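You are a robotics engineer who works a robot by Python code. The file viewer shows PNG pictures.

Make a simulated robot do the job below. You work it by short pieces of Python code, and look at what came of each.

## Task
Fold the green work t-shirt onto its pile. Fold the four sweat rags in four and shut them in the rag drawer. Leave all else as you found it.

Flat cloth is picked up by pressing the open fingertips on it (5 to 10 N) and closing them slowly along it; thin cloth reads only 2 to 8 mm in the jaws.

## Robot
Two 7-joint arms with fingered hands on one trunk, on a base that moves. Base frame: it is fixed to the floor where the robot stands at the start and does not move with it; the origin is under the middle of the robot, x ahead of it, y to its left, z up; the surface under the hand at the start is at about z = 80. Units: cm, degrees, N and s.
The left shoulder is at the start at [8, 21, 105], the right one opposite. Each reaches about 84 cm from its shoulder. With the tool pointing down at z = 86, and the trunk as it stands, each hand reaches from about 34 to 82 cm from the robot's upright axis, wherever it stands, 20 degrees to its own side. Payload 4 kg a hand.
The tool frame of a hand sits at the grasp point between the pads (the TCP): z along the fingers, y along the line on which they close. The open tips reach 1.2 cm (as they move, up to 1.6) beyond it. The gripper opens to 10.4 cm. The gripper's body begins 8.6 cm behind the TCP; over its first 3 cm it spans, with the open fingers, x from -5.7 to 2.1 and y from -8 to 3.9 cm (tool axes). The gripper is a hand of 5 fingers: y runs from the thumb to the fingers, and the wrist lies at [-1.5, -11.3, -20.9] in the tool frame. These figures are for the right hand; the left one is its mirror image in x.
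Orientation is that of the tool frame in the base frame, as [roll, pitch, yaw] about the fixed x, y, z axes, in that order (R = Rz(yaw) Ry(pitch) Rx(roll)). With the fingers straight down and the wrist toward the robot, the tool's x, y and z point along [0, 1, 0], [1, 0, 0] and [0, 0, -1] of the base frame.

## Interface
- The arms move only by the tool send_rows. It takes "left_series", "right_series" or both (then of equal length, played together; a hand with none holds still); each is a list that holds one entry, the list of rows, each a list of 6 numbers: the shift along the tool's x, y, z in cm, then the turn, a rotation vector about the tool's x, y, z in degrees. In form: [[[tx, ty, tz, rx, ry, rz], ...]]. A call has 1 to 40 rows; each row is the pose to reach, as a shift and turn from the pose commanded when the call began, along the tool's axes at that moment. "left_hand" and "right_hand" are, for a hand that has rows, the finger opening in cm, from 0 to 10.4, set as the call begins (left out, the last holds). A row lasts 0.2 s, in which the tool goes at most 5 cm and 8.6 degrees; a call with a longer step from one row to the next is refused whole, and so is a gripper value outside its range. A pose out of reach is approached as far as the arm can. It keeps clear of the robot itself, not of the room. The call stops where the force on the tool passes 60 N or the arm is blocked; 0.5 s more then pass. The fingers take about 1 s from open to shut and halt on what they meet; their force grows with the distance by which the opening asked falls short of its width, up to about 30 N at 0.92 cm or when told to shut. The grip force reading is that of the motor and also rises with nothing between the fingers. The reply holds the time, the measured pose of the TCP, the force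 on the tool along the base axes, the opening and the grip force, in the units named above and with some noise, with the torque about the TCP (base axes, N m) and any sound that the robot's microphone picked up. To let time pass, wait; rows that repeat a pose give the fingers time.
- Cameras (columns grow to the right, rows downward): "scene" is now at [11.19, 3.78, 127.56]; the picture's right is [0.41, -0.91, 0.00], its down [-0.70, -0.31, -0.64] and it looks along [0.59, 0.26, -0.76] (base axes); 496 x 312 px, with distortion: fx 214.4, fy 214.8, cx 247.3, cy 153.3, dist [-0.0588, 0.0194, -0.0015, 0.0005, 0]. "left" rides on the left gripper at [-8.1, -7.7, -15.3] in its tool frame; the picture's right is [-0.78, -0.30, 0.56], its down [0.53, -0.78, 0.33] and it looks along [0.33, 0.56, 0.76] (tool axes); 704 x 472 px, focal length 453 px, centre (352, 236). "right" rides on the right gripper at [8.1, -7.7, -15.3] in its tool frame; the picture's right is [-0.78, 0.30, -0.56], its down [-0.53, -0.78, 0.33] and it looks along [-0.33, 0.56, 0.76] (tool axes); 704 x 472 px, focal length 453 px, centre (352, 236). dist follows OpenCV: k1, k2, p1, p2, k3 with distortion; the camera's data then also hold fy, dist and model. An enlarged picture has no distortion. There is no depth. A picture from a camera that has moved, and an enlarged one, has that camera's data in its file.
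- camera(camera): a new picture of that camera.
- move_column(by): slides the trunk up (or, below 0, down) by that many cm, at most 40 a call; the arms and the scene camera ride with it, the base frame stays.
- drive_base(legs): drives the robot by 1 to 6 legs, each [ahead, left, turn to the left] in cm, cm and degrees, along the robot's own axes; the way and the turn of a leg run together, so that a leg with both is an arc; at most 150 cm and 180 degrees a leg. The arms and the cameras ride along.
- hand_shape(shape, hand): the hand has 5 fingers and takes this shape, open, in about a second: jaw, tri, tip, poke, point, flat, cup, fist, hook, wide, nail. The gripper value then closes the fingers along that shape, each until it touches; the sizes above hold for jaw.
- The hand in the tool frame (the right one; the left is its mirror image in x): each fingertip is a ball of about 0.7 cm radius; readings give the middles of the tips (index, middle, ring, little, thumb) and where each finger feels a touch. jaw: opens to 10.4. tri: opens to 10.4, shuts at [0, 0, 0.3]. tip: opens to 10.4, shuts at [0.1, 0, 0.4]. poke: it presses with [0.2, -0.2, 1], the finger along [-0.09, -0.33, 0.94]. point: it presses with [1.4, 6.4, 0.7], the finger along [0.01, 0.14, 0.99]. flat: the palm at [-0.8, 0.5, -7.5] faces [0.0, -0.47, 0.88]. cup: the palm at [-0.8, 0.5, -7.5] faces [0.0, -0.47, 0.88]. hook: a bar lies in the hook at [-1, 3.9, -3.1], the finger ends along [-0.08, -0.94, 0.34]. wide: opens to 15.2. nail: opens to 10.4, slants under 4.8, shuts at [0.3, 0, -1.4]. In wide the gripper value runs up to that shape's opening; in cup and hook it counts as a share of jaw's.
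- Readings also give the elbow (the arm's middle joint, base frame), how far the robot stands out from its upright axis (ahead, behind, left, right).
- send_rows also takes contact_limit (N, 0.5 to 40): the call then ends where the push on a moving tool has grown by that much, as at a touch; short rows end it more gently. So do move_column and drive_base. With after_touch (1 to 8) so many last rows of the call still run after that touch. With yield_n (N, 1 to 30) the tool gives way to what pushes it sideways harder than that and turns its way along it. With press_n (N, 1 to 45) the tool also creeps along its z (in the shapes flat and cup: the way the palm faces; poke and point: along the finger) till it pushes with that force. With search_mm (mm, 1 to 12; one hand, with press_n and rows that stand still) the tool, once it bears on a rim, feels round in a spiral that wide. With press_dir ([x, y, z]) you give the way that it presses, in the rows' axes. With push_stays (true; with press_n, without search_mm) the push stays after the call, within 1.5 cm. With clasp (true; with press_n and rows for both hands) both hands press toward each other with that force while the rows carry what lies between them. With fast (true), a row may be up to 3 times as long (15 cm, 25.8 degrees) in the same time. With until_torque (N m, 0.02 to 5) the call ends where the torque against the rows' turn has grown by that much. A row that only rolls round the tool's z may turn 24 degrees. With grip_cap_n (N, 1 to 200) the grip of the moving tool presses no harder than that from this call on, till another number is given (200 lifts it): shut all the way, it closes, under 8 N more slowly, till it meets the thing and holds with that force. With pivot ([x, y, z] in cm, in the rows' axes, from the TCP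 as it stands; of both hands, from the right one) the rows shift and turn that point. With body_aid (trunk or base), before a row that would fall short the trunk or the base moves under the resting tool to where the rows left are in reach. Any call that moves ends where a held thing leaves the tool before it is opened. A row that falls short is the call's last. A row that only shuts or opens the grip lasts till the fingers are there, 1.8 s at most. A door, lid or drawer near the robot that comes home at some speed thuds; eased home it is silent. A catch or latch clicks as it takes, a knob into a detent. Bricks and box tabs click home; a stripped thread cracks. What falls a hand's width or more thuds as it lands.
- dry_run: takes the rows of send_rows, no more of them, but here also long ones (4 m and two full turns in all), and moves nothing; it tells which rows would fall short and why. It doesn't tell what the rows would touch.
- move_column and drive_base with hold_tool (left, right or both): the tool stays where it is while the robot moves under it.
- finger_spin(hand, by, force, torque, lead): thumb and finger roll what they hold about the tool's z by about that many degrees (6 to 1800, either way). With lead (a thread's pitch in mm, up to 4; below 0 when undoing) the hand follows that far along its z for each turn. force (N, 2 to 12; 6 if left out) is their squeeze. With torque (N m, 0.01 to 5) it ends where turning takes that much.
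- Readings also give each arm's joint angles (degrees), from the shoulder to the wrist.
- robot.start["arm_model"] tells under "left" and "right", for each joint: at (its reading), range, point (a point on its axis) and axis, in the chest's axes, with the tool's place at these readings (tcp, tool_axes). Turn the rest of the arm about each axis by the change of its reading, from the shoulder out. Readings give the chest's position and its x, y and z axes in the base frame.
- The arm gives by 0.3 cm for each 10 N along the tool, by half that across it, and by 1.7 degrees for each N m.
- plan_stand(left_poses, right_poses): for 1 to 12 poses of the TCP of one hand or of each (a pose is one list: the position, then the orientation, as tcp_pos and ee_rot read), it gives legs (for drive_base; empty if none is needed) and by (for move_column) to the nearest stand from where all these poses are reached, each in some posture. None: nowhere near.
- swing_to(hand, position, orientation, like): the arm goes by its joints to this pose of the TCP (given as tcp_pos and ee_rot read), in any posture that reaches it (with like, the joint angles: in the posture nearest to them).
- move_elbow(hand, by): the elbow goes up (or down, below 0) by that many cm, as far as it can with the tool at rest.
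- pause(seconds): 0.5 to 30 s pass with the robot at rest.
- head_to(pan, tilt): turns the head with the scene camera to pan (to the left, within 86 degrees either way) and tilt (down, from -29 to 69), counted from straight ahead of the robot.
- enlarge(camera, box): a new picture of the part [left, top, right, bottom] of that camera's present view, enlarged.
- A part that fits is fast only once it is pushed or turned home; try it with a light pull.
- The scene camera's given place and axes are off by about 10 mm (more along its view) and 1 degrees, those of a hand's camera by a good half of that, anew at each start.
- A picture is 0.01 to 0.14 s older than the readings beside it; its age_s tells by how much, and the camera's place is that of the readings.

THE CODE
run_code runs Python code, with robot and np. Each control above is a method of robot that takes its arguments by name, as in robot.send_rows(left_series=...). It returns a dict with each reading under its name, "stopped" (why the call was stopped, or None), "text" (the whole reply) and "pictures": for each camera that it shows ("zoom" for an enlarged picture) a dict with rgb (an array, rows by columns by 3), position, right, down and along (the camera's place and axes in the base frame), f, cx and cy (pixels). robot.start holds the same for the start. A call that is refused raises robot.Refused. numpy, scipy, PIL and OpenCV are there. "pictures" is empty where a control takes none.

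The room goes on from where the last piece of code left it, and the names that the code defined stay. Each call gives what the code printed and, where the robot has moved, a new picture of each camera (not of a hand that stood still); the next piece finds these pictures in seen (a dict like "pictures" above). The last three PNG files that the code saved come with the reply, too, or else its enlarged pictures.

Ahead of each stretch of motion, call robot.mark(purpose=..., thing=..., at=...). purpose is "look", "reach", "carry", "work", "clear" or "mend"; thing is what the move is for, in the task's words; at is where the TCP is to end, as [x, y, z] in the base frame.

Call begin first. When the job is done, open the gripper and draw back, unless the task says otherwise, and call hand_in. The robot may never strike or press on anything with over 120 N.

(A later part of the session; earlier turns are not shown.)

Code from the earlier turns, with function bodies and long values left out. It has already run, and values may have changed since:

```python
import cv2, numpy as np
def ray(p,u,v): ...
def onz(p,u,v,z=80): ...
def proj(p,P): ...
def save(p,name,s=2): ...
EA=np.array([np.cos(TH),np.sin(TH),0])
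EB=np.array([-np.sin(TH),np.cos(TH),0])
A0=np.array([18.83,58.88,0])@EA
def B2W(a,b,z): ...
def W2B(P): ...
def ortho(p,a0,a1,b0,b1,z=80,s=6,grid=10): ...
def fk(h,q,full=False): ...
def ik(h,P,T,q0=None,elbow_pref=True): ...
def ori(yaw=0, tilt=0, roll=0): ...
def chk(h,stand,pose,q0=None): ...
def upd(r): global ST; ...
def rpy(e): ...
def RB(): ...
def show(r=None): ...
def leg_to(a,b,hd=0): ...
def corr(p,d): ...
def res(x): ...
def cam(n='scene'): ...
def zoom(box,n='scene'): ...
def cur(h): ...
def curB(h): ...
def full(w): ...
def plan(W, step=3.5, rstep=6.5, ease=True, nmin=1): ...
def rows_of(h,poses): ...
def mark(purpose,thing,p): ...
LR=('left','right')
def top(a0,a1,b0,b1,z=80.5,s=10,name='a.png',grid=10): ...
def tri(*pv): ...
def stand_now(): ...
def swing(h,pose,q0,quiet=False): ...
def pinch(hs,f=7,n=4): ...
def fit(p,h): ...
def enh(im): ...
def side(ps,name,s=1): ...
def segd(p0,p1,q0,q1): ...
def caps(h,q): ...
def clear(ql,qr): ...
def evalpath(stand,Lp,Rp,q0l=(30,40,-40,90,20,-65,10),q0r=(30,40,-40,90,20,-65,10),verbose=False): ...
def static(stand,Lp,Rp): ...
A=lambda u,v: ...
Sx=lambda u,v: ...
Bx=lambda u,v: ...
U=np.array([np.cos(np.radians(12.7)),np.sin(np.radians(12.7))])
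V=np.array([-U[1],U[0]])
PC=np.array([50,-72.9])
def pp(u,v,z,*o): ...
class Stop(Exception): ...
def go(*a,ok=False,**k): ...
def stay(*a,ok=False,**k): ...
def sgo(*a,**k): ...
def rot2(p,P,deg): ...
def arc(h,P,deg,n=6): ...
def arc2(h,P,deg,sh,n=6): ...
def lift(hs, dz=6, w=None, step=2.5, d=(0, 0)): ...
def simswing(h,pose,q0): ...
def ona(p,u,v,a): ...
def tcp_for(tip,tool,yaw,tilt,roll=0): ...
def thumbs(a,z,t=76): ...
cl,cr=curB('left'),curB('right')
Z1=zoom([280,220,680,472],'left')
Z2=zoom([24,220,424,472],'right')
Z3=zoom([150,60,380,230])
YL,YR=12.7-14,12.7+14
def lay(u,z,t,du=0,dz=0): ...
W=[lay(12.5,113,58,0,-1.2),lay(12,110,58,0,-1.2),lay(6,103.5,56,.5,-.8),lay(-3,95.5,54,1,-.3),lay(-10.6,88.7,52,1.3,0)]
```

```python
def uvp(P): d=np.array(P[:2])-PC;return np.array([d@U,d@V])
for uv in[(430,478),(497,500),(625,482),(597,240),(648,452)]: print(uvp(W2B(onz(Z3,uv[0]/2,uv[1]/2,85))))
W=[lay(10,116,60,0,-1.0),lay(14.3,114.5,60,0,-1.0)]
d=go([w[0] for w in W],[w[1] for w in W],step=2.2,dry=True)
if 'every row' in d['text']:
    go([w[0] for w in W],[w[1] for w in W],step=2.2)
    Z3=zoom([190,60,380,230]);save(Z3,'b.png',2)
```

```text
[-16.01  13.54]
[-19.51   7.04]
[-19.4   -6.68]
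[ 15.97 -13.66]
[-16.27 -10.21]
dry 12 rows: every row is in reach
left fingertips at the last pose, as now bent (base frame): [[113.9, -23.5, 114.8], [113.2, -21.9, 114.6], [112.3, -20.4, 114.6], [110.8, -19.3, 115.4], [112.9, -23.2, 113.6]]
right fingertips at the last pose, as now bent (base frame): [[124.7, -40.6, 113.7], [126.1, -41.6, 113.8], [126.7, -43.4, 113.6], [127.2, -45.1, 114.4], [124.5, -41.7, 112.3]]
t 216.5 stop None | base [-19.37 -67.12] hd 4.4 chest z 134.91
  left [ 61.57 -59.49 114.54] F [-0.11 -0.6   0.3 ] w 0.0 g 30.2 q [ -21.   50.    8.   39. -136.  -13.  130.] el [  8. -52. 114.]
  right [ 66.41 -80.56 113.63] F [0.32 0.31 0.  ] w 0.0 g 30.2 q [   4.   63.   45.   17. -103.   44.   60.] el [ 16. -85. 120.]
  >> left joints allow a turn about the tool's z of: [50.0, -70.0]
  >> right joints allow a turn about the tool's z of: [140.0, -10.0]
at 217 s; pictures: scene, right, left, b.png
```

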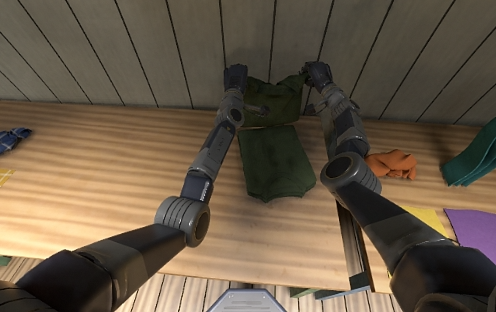

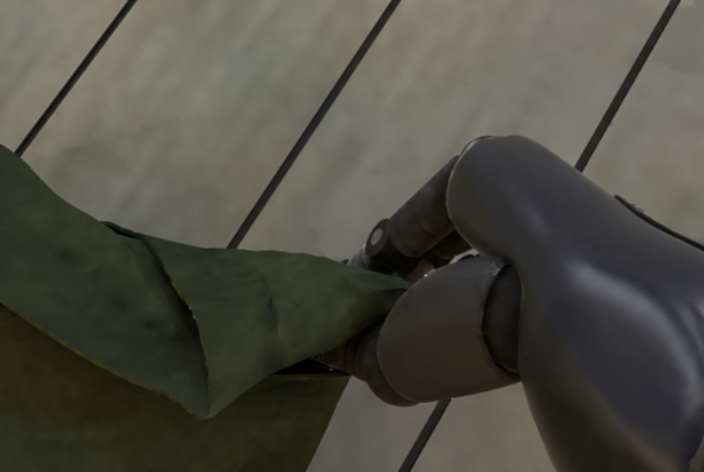

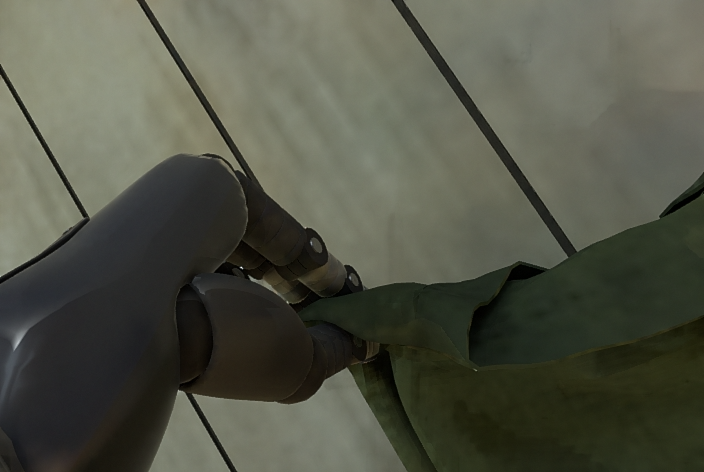

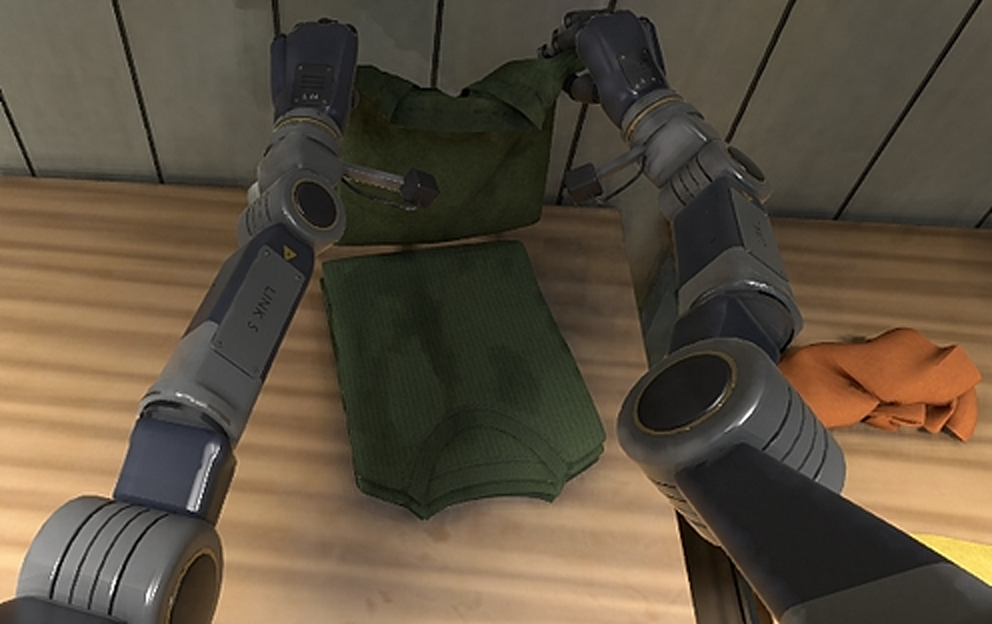

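```python
def onu(p,u_,v_,u):
    d=ray(p,u_,v_);o=W2B(p['position']);db=np.array([d@EA,d@EB,d[2]]);t=(u-(o[:2]-PC)@U)/(db[:2]@U);P=o+db*t;return np.r_[uvp(P),P[2]]
print(onu(Z3,541/2,220/2,15.3),onu(Z3,430/2,244/2,15.3),onu(Z3,541/2,220/2,17),onu(Z3,430/2,244/2,17))
def lay(u,z,t,du=0,dz=0,dv=0.5): return pp(u,10.45+dv,z,YL,t),pp(u+du,-11.3+dv,z+dz,YR,t)
W=[lay(13.8,111.8,60,0,-1.2),lay(11,108.5,59,0.2,-1.1),lay(2,101,56,.7,-.6)]
sgo([w[0] for w in W],[w[1] for w in W],step=2.0)
Z3=zoom([190,80,380,230]);save(Z3,'b.png',2)
```

```text
[ 15.3  -15.14  89.05] [15.3  -0.69 86.78] [ 17.   -15.97  87.36] [17.   -1.17 85.03]
t 222.9 stop None | base [-19.37 -67.12] hd 4.4 chest z 134.77
  left [ 49.5  -61.88 101.23] F [ 0.82 -0.08 -0.6 ] w 0.0 g 30.0 q [ -27.   26.    4.   54. -128.  -22.  128.] el [ -2. -50. 107.]
  right [ 54.95 -82.79 100.33] F [ 0.88 -0.21  0.  ] w 0.0 g 29.9 q [  -5.   38.   49.   42. -101.   53.   65.] el [  8. -83. 110.]
  >> left joints allow a turn about the tool's z of: [110.0, -140.0]
  >> right joints allow a turn about the tool's z of: [240.0, -70.0]
at 223 s; pictures: scene, right, left, b.png
```

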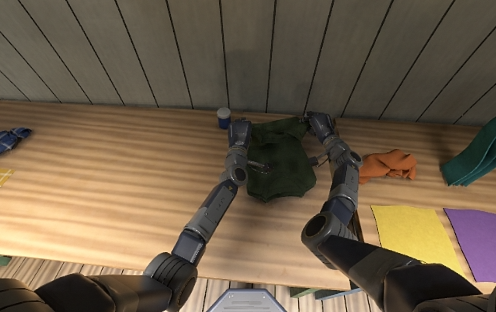

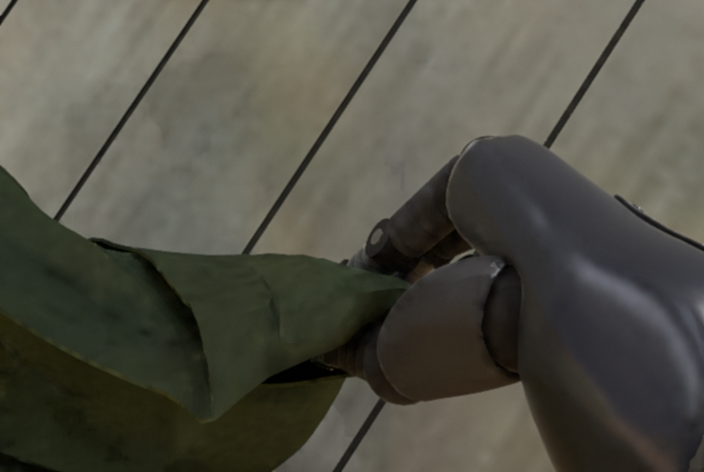

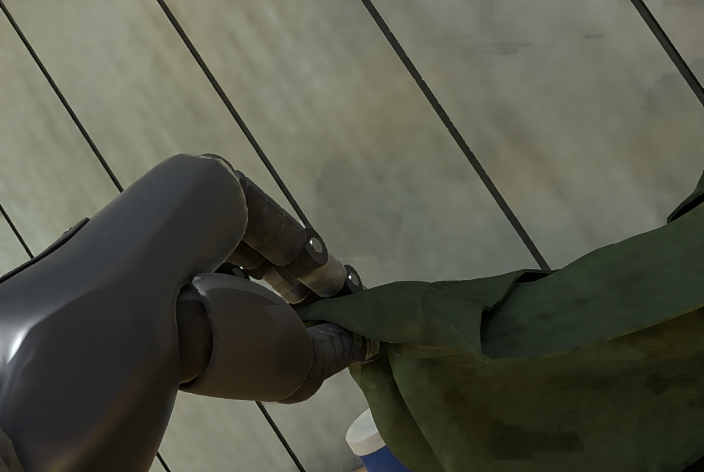

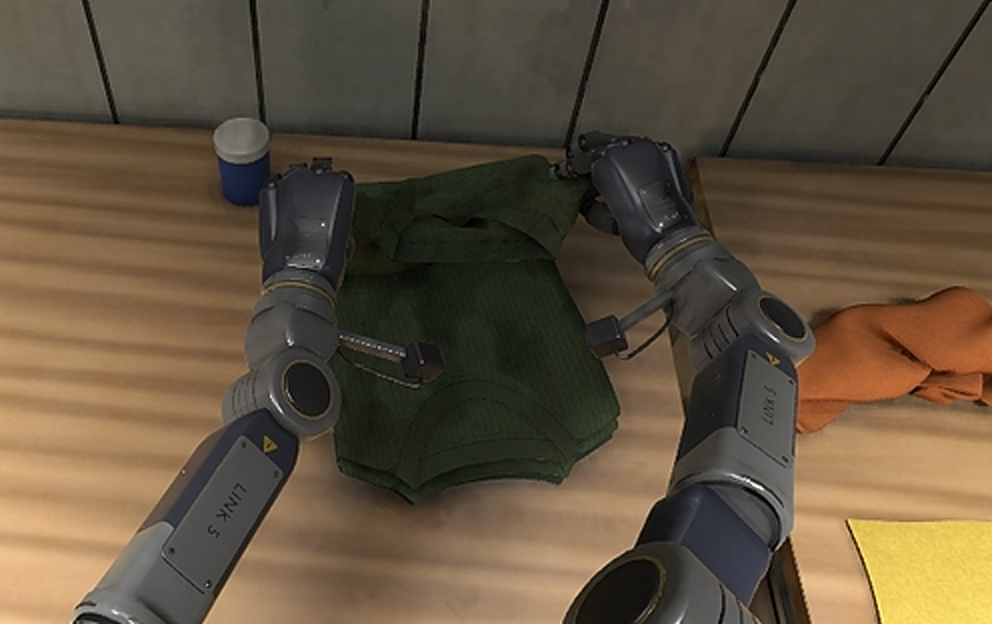

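```python
print(uvp(W2B(onz(Z3,545/2,155/2,87))),uvp(W2B(onz(Z3,360/2,184/2,87))))
W=[lay(-5,94.5,54,1.1,-.2,.4),lay(-10.2,88.2,52,1.4,0,.3)]
sgo([w[0] for w in W],[w[1] for w in W],step=1.8)
def orthoP(p,z=87,s=14,R=26):
    H=W_=int(2*R*s);uu,vv=np.meshgrid(R-(np.arange(H)+.5)/s,R-(np.arange(W_)+.5)/s,indexing='ij')
    ab=PC+uu[...,None]*U+vv[...,None]*V;P=(ab[...,:1]+A0)*EA+ab[...,1:]*EB+[0,0,z]
    uv=proj(p,P.reshape(-1,3)).reshape(H,W_,2).astype(np.float32)
    im=cv2.remap(p['rgb'],uv[...,0],uv[...,1],cv2.INTER_CUBIC);im=np.clip(255*(im/255.)**0.6,0,255).astype(np.uint8)
    pts=np.array([(15.8,13.6),(15.8,-13.7),(-16,-13.7),(-19.4,-6.8),(-19.4,7),(-16,13.6)])
    cv2.polylines(im,[np.int32((R-pts[:,::-1])*s)],True,(255,60,60),1);return im
Z3=zoom([200,100,360,230]);save(Z3,'b.png',2);save(orthoP(Z3),'a.png',1)
```

```text
[ 19.11 -16.45] [17.44  6.04]
t 226.6 stop None | base [-19.36 -67.13] hd 4.4 chest z 134.89
  left [ 37.6  -64.55  88.17] F [1.22 1.05 0.3 ] w 0.0 g 30.1 q [ -38.   12.    2.   49. -128.  -40.  136.] el [ -9. -48. 105.]
  right [ 43.91 -85.87  88.37] F [1.4  0.67 1.5 ] w 0.0 g 30.2 q [ -4.  24.  54.  41. -94.  62.  52.] el [  1. -84. 107.]
  >> left joints allow a turn about the tool's z of: [30.0, -100.0]
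  >> right joints allow a turn about the tool's z of: [290.0, -250.0]
at 227 s; pictures: scene, right, left, b.png, a.png
```

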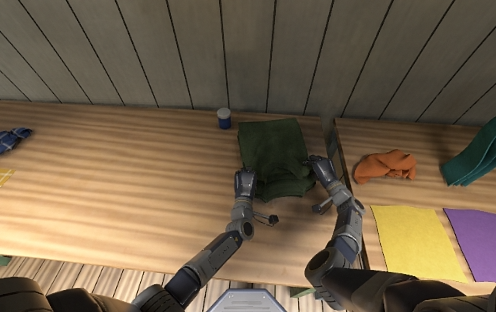

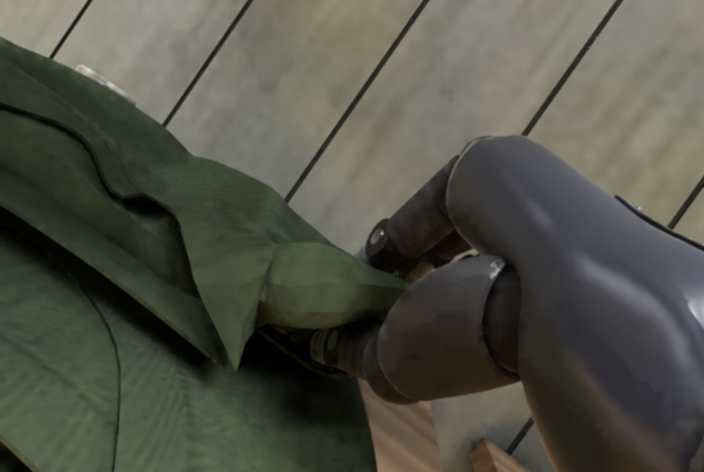

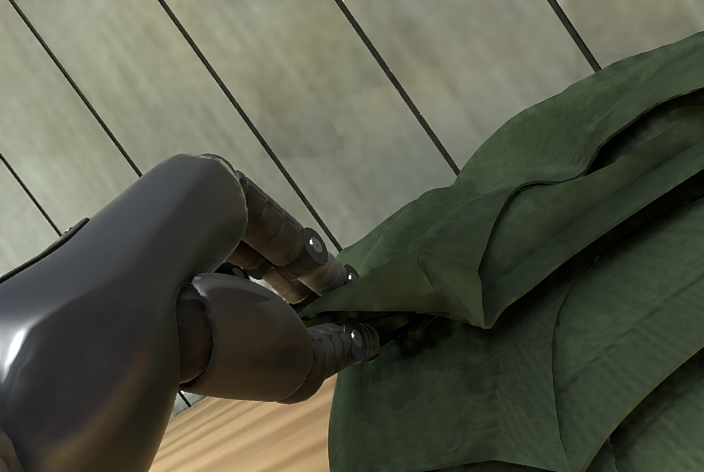

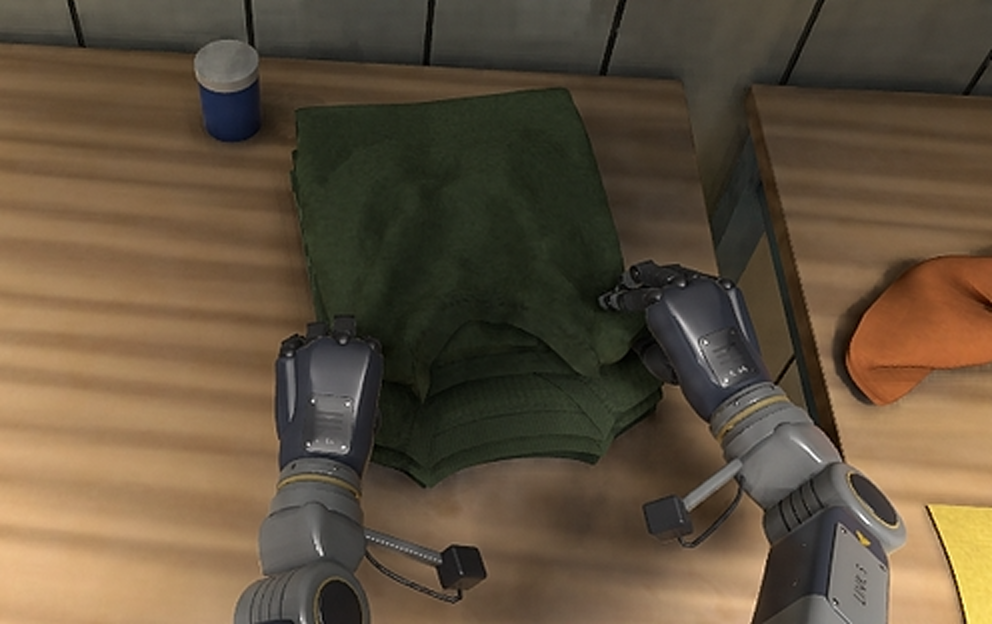

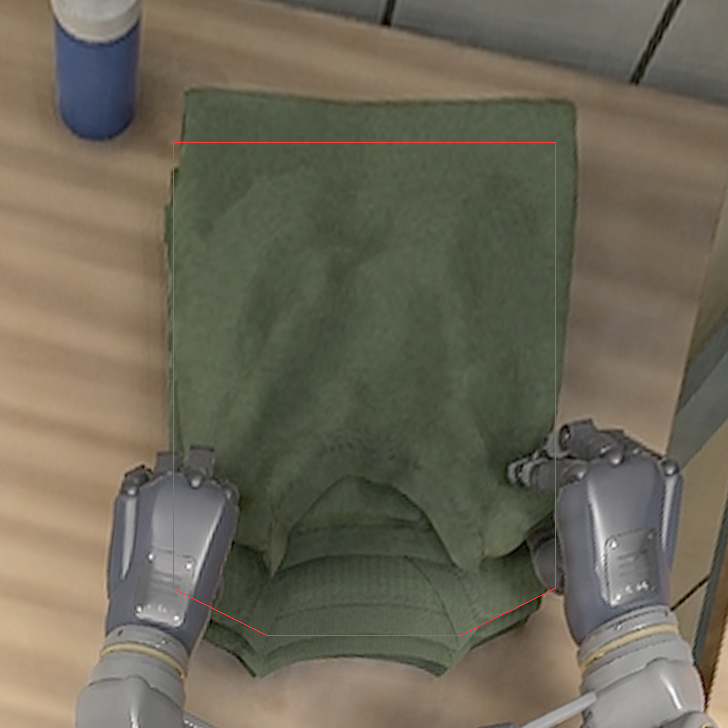

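```python
W=[lay(-13.9,88.0,52,1.5,0,0.9)]
sgo([w[0] for w in W],[w[1] for w in W],step=1.0)
Z3=zoom([200,100,360,230]);save(Z3,'b.png',2);save(orthoP(Z3),'a.png',1)
```

```text
t 229.2 stop None | base [-19.36 -67.13] hd 4.4 chest z 134.87
  left [ 33.99 -64.81  87.97] F [ 1.41 -0.82  1.  ] w 0.0 g 30.6 q [ -42.    7.    1.   54. -124.  -44.  133.] el [-11. -47. 105.]
  right [ 40.15 -85.63  88.09] F [3.64 0.41 4.3 ] w 0.0 g 30.3 q [-13.  16.  58.  50. -88.  62.  55.] el [ -3. -84. 106.]
  >> left joints allow a turn about the tool's z of: [30.0, -100.0]
  >> right joints allow a turn about the tool's z of: [300.0, -250.0]
at 229 s; pictures: scene, right, left, b.png, a.png
```

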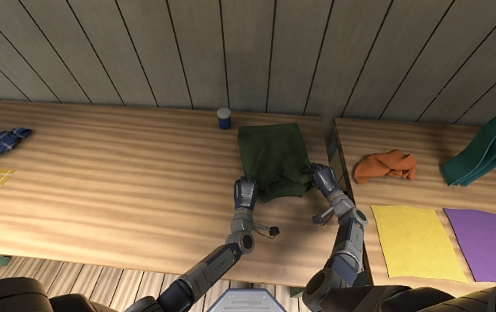

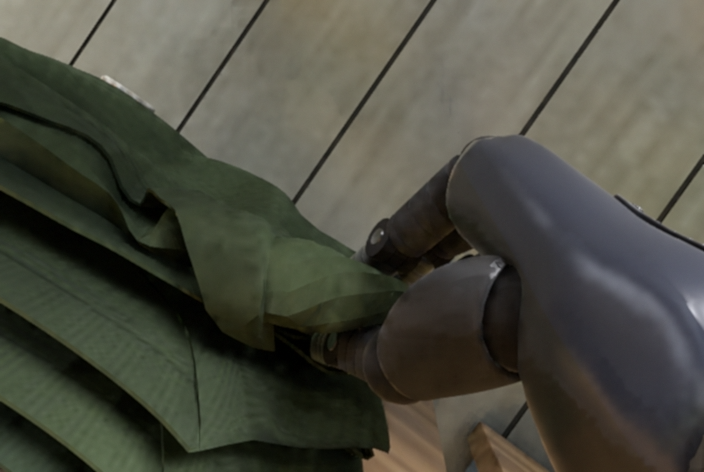

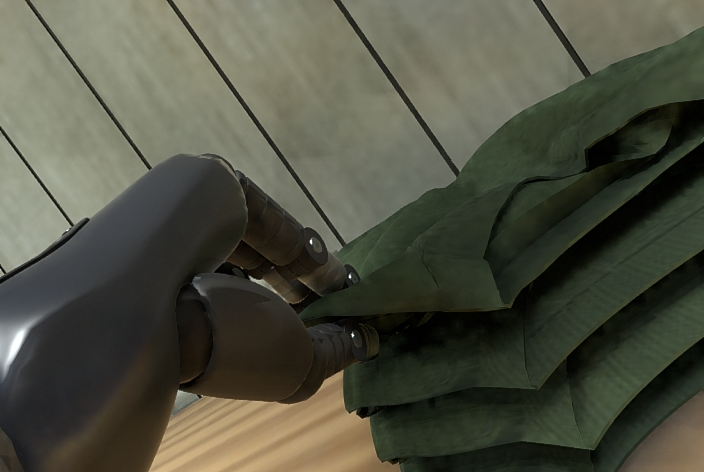

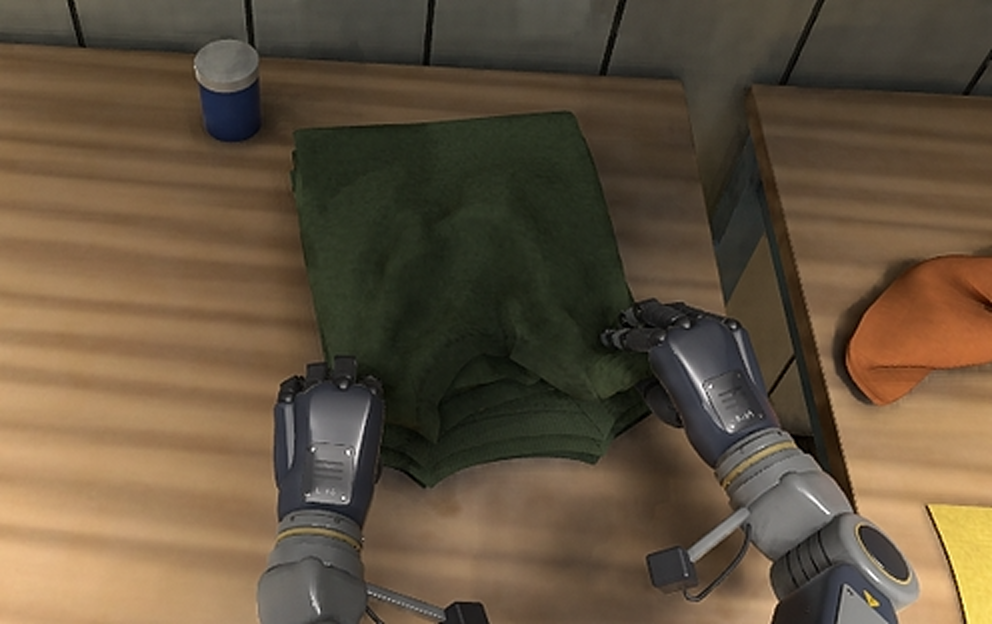

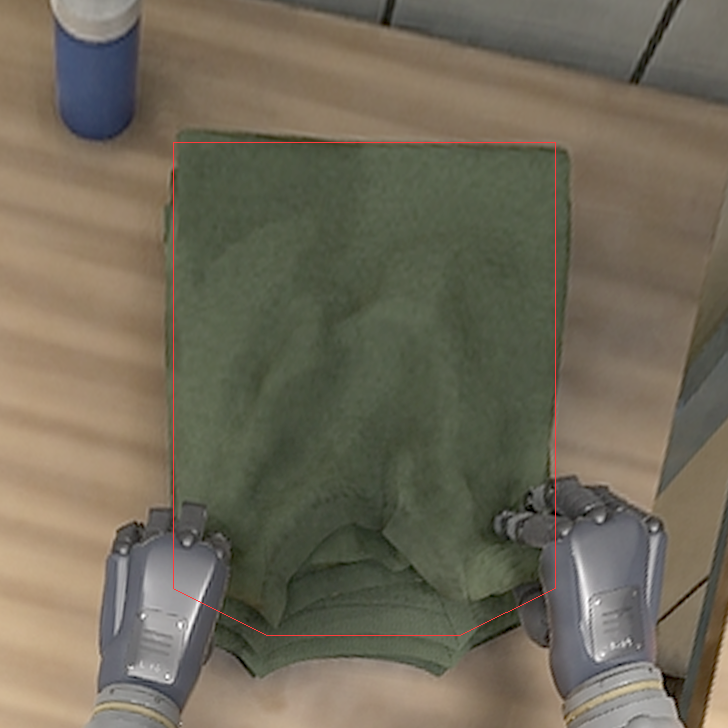

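```python
mark('mend','green work t-shirt',pp(-13.5,11.6,91.5))
sgo([pp(-13.5,11.7,92,YL,56)],[pp(-12.0,-11.4,92,YR,56)],step=1.2)
Z3=zoom([200,100,360,230]);save(np.clip(255*(Z3['rgb']/255.)**0.6,0,255).astype(np.uint8),'b.png',2)
```

```text
t 230.9 stop None | base [-19.37 -67.12] hd 4.4 chest z 134.87
  left [ 34.13 -64.51  91.97] F [-0.74 -0.59  0.7 ] w 0.0 g 29.9 q [ -41.    5.    0.   61. -125.  -44.  132.] el [-12. -46. 105.]
  right [ 40.84 -86.72  91.92] F [ 0.01  0.32 -0.7 ] w 0.0 g 29.8 q [-13.  16.  57.  55. -87.  63.  59.] el [ -3. -84. 106.]
  >> left joints allow a turn about the tool's z of: [30.0, -110.0]
  >> right joints allow a turn about the tool's z of: [50.0, -240.0]
at 231 s; pictures: scene, right, left, b.png
```

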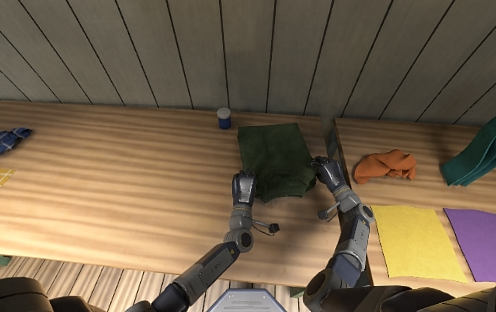

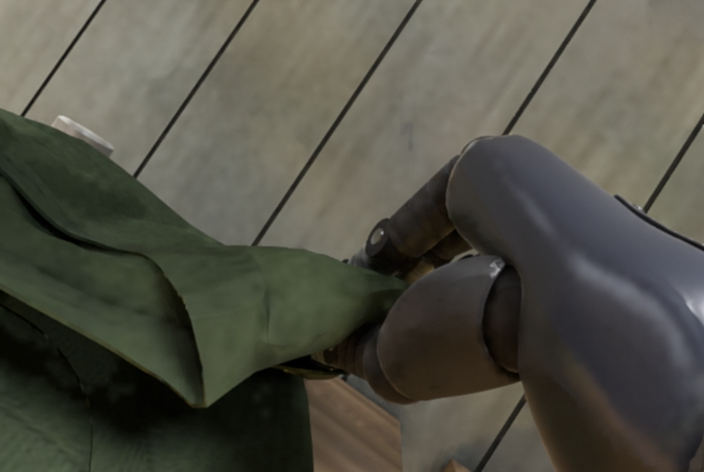

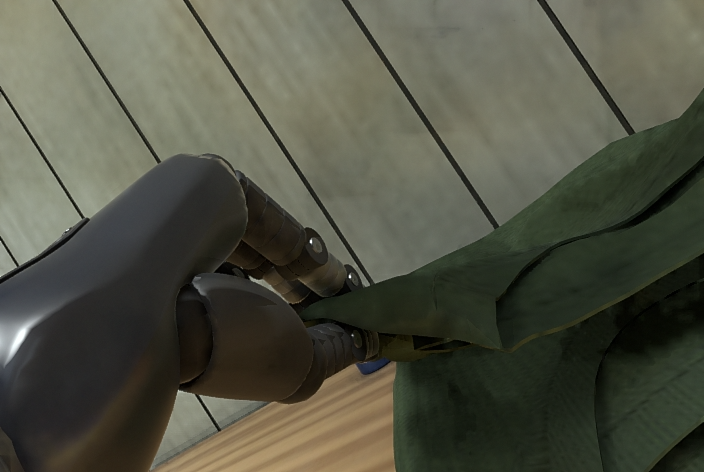

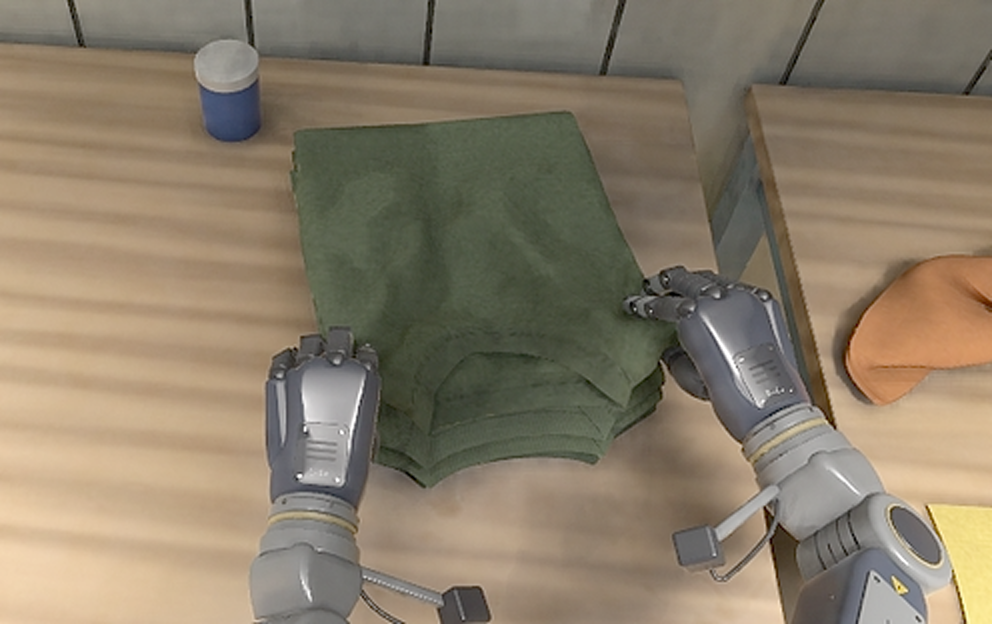

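```python
mark('clear','green work t-shirt',pp(-24,15,95))
sgo([pp(-13.6,11.6,89.2,YL,58)],[pp(-12.1,-11.4,89.3,YR,58)],step=1.2,quiet=True)
stay(LR,2,w=2.5,quiet=True)
sgo([pp(-17,13,89.2,YL,58),pp(-21,14.5,89.6,YL,56),pp(-24,17,97,YL,35)],[pp(-15.5,-12.8,89.3,YR,58),pp(-20.5,-14.3,89.8,YR,56),pp(-24,-15,97,YR-8,35)],step=1.8)
Z3=zoom([200,100,360,230]);save(np.clip(255*(Z3['rgb']/255.)**0.6,0,255).astype(np.uint8),'b.png',2);save(orthoP(Z3,z=87.5),'a.png',1)
```

```text
t 237.2 stop None | base [-19.37 -67.12] hd 4.4 chest z 134.97
  left [ 23.05 -61.72  96.76] F [-0.5   0.07 -0.5 ] w 2.49 g 0.0 q [-39. -15.  -8. 103. -68. -43.  73.] el [-21. -40. 107.]
  right [ 30.09 -92.7   97.18] F [ 0.32 -0.01  0.1 ] w 2.62 g 0.1 q [ -26.  -14.   53.   98. -104.   43.  109.] el [-18. -90. 106.]
  >> left joints allow a turn about the tool's z of: [90.0, -280.0]
  >> right joints allow a turn about the tool's z of: [20.0, -270.0]
at 237 s; pictures: scene, right, left, b.png, a.png
```

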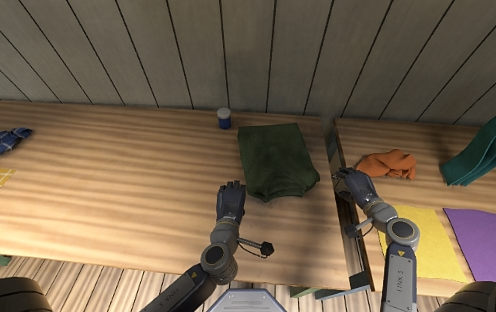

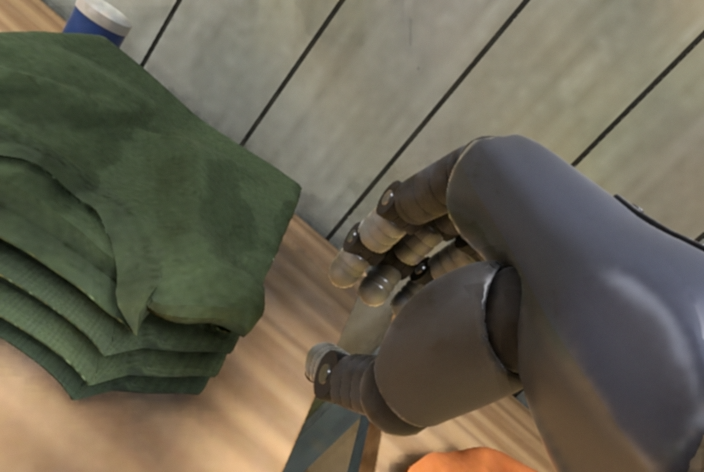

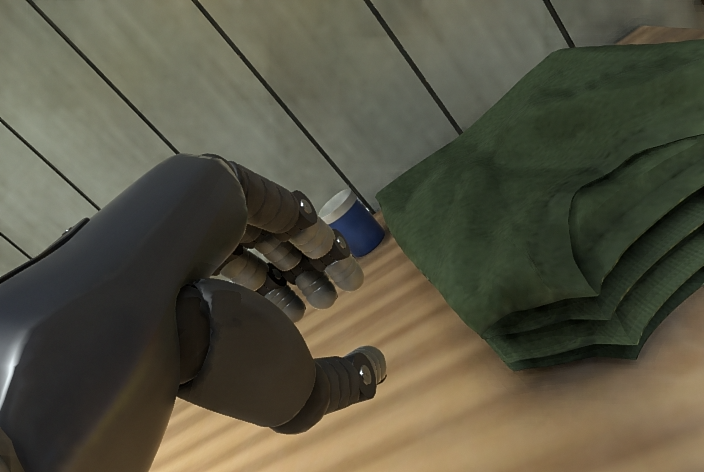

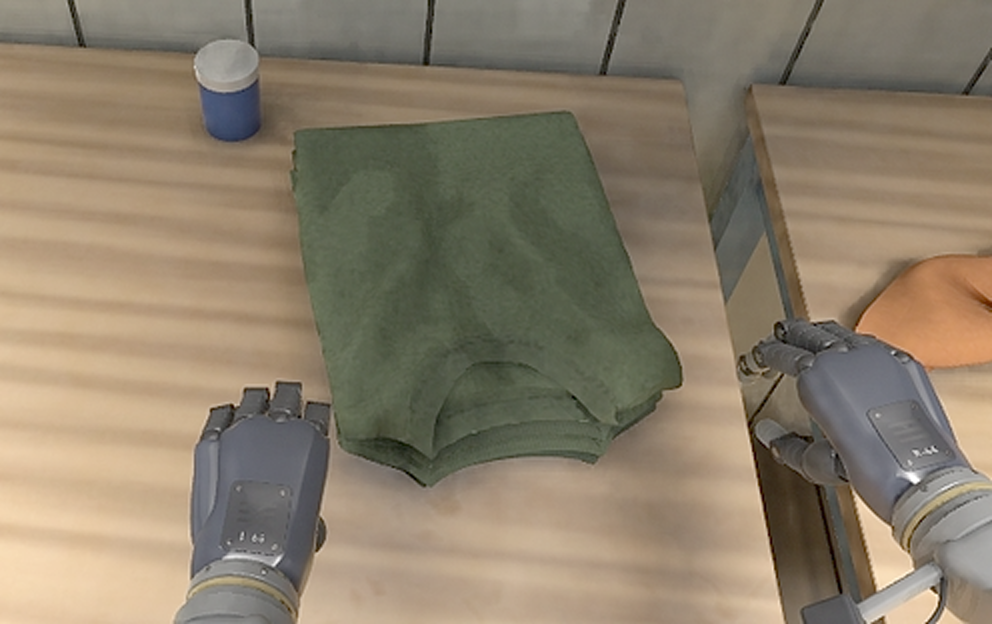

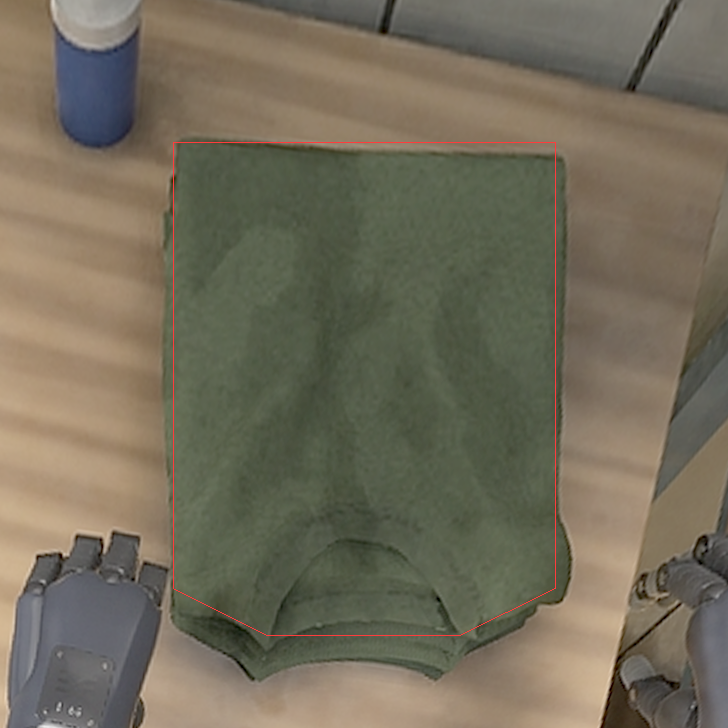

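```python
mark('reach','sweat rags',(21,70,97))
print(leg_to(-42,57,0))
show(robot.drive_base(legs=[leg_to(-42,57,0)]))
Z=top(-5,75,25,115,z=80.2,s=11);
Zd=zoom([150,180,350,260]);save(Zd,'b.png',2)
```

```text
[-17.803072536038805, 124.93954553147255, -4.449999999999989]
t 243.8 stop None | base [-42.55  58.04] hd 0.7 chest z 134.77
  left [-0.19 60.23 96.73] F [-0.57  0.2  -0.6 ] w 2.49 g 0.1 q [-39. -15.  -8. 103. -68. -43.  73.] el [-42.  85. 107.]
  right [ 4.55 28.8  96.97] F [-0.63  0.01 -0.3 ] w 2.62 g 0.0 q [ -26.  -14.   53.   98. -104.   43.  109.] el [-43.  35. 106.]
at 244 s; pictures: scene, right, left, a.png, b.png
```

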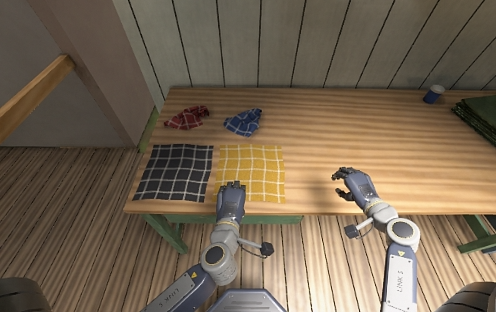

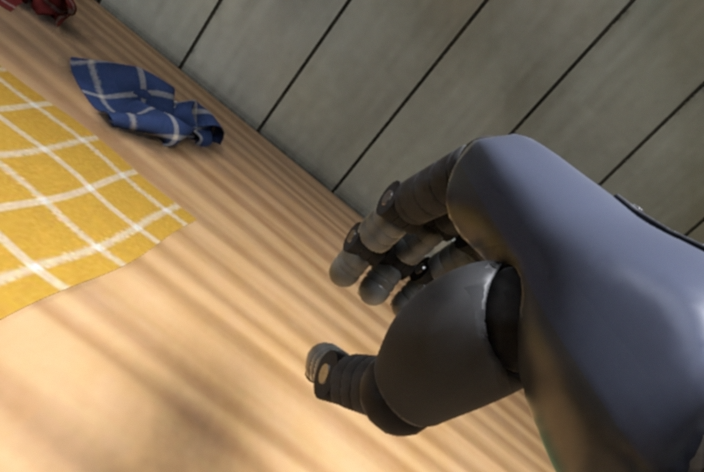

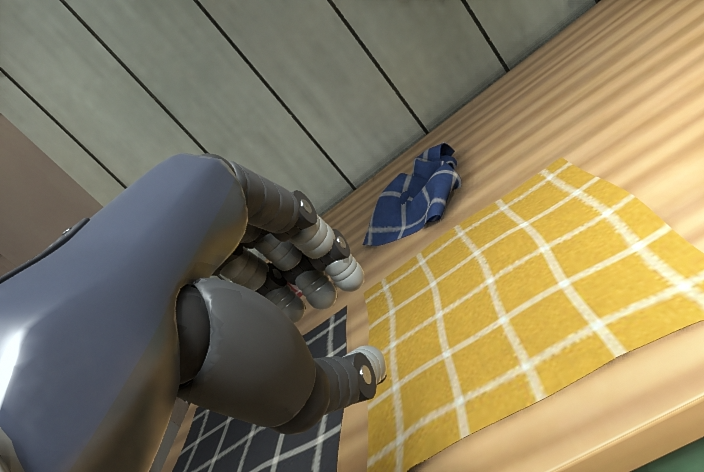

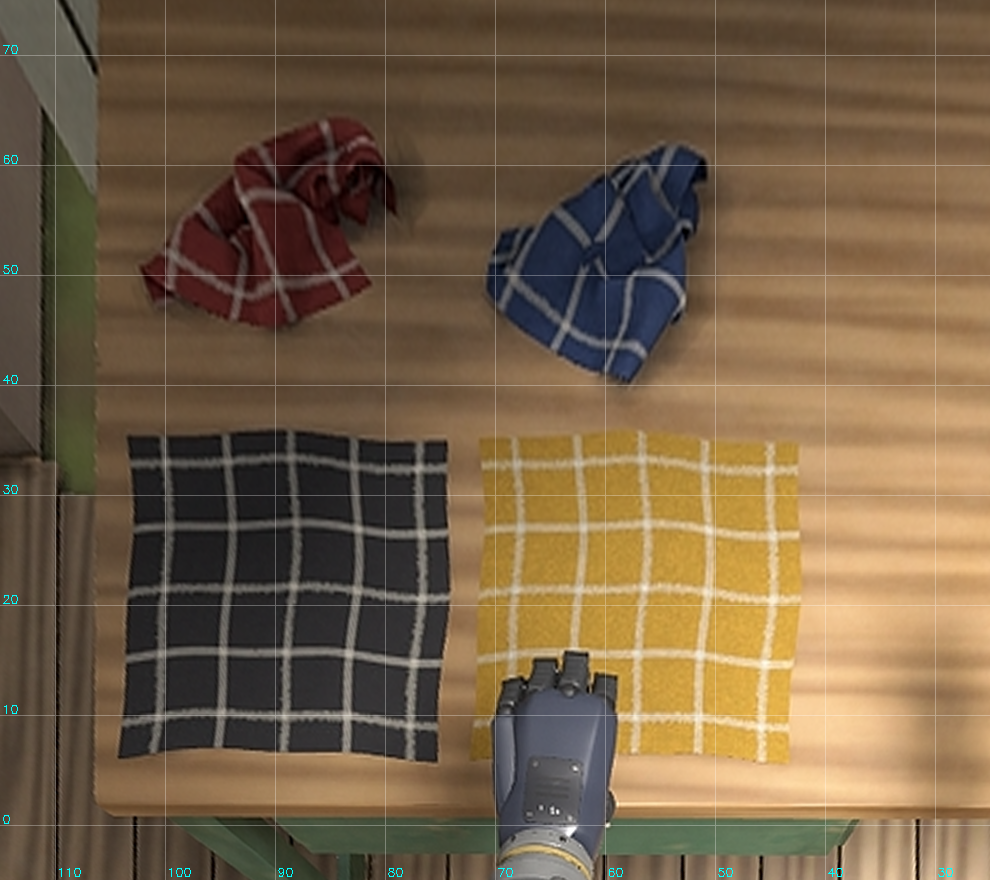

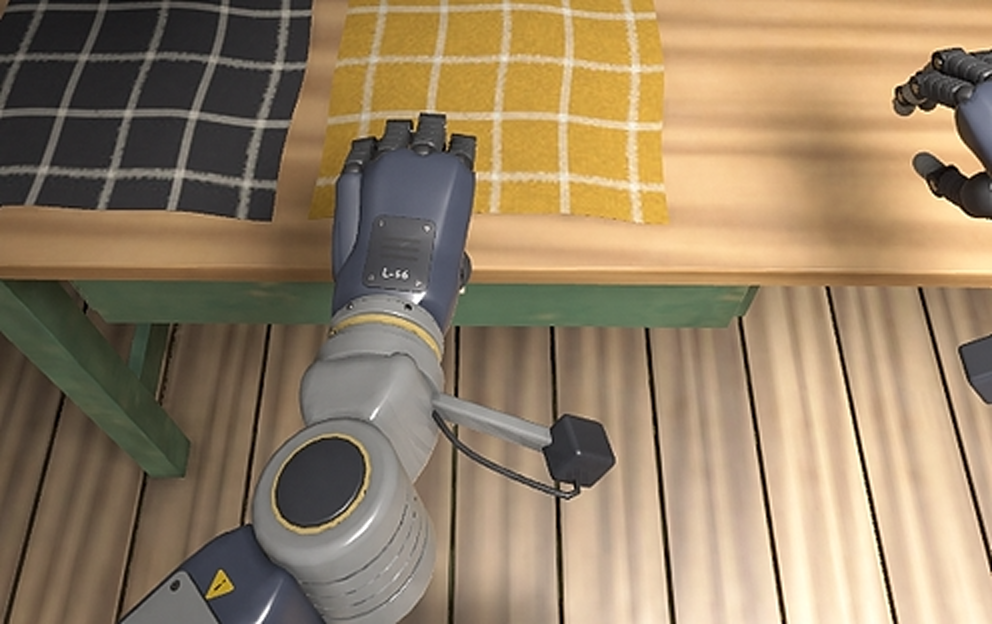

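```python
Zs=zoom([155,95,275,145]);save(Zs,'a.png',2);Zrb=Zs
GL=(20.6,69.2);GR=(20.2,44.6)
simswing('left',(*GL,102,0,0),[25,35,-40,70,10,-60,15])
simswing('right',(*GR,102,0,0),[25,35,-40,70,10,-60,15])
```

```text
left (20.6, 69.2, 102.0, 0.0, 0.0, 0.0) q [ 11.  45. -39.  71.  11. -74.  27.] err 0.0 0.0 elbow [-16.  84. 113.]
   [-0.34 60.04 96.84]
   [ 3.96 58.58 95.67]
   [ 8.69 58.06 95.79]
   [13.44 59.37 97.03]
   [17.63 63.06 99.15]
   [ 20.6  69.2 102. ]
right (20.2, 44.6, 102.0, 0.0, 0.0, 0.0) q [ 16.  43. -39.  75.  12. -75.  24.] err 0.0 0.0 elbow [-16.  31. 112.]
   [ 4.58 28.72 97.04]
   [ 14.5   32.02 105.55]
   [ 21.13  33.14 109.58]
   [ 25.48  37.   108.99]
   [ 25.66  42.61 105.92]
   [ 20.2  44.6 102. ]
at 244 s; pictures: a.png
```

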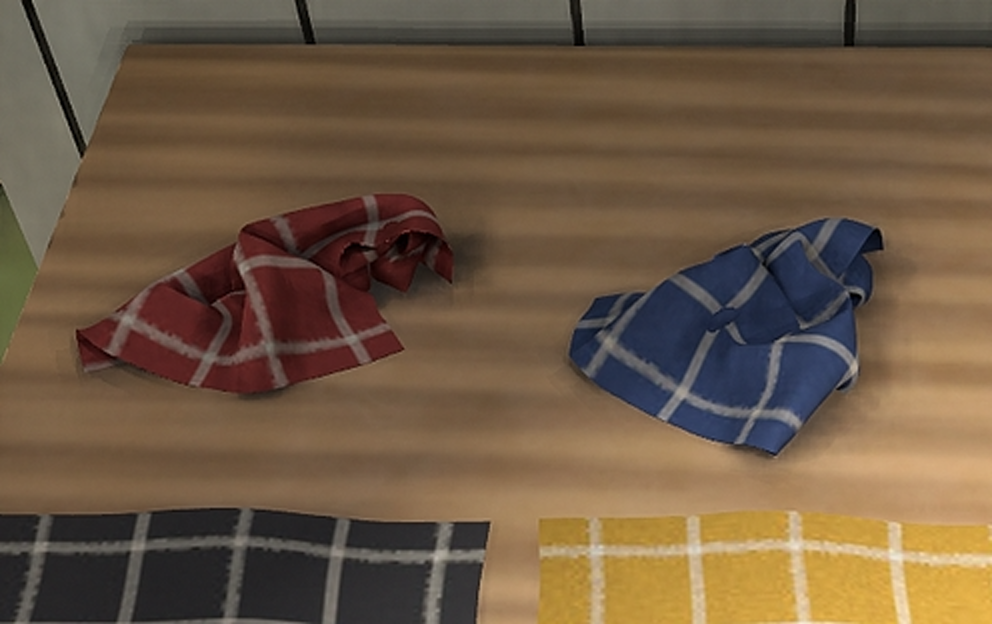

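```python
mark('reach','yellow sweat rag',(*GL,81.3))
swing('left',(*GL,102,0,0),[30,40,-45,70,15,-65,20],quiet=True)
swing('right',(*GR,102,0,0),[30,40,-45,70,15,-65,20],quiet=True)
show(robot.move_column(by=-14))
Z=top(-5,45,35,80,z=80.2,s=16,grid=5)
Zd=zoom([200,200,290,250]);save(Zd,'b.png',2)
d=go([(*GL,82)],[(*GR,82)],dry=True)
```

```text
left (20.6, 69.2, 102.0, 0.0, 0.0, 0.0) q [ 15.  47. -46.  71.  15. -73.  30.] err 0.0 0.0 elbow [-15.  86. 113.]
right (20.2, 44.6, 102.0, 0.0, 0.0, 0.0) q [ 20.  45. -46.  75.  15. -74.  27.] err 0.0 0.0 elbow [-16.  29. 112.]
t 252.3 stop None | base [-42.54  58.04] hd 0.7 chest z 120.93
  left [20.64 69.24 88.05] F [-0.37  0.77 -0.8 ] w 2.49 g 0.0 q [ 15.  47. -46.  73.  14. -74.  31.] el [-15.  86.  99.]
  right [20.07 44.59 88.03] F [ 0.37 -0.77 -0.3 ] w 2.62 g 0.0 q [ 20.  45. -46.  76.  15. -74.  27.] el [-16.  29.  99.]
dry 4 rows: every row is in reach
left fingertips at the last pose, as now bent (base frame): [[33.6, 84.6, 81.5], [33.0, 86.2, 81.6], [32.5, 87.8, 82.0], [32.2, 89.3, 83.2], [29.6, 83.8, 81.7]]
right fingertips at the last pose, as now bent (base frame): [[41.2, 62.5, 81.6], [41.8, 60.9, 81.6], [42.4, 59.3, 81.9], [43.1, 57.9, 83.2], [37.6, 60.6, 81.7]]
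at 252 s; pictures: scene, right, left, a.png, b.png
```

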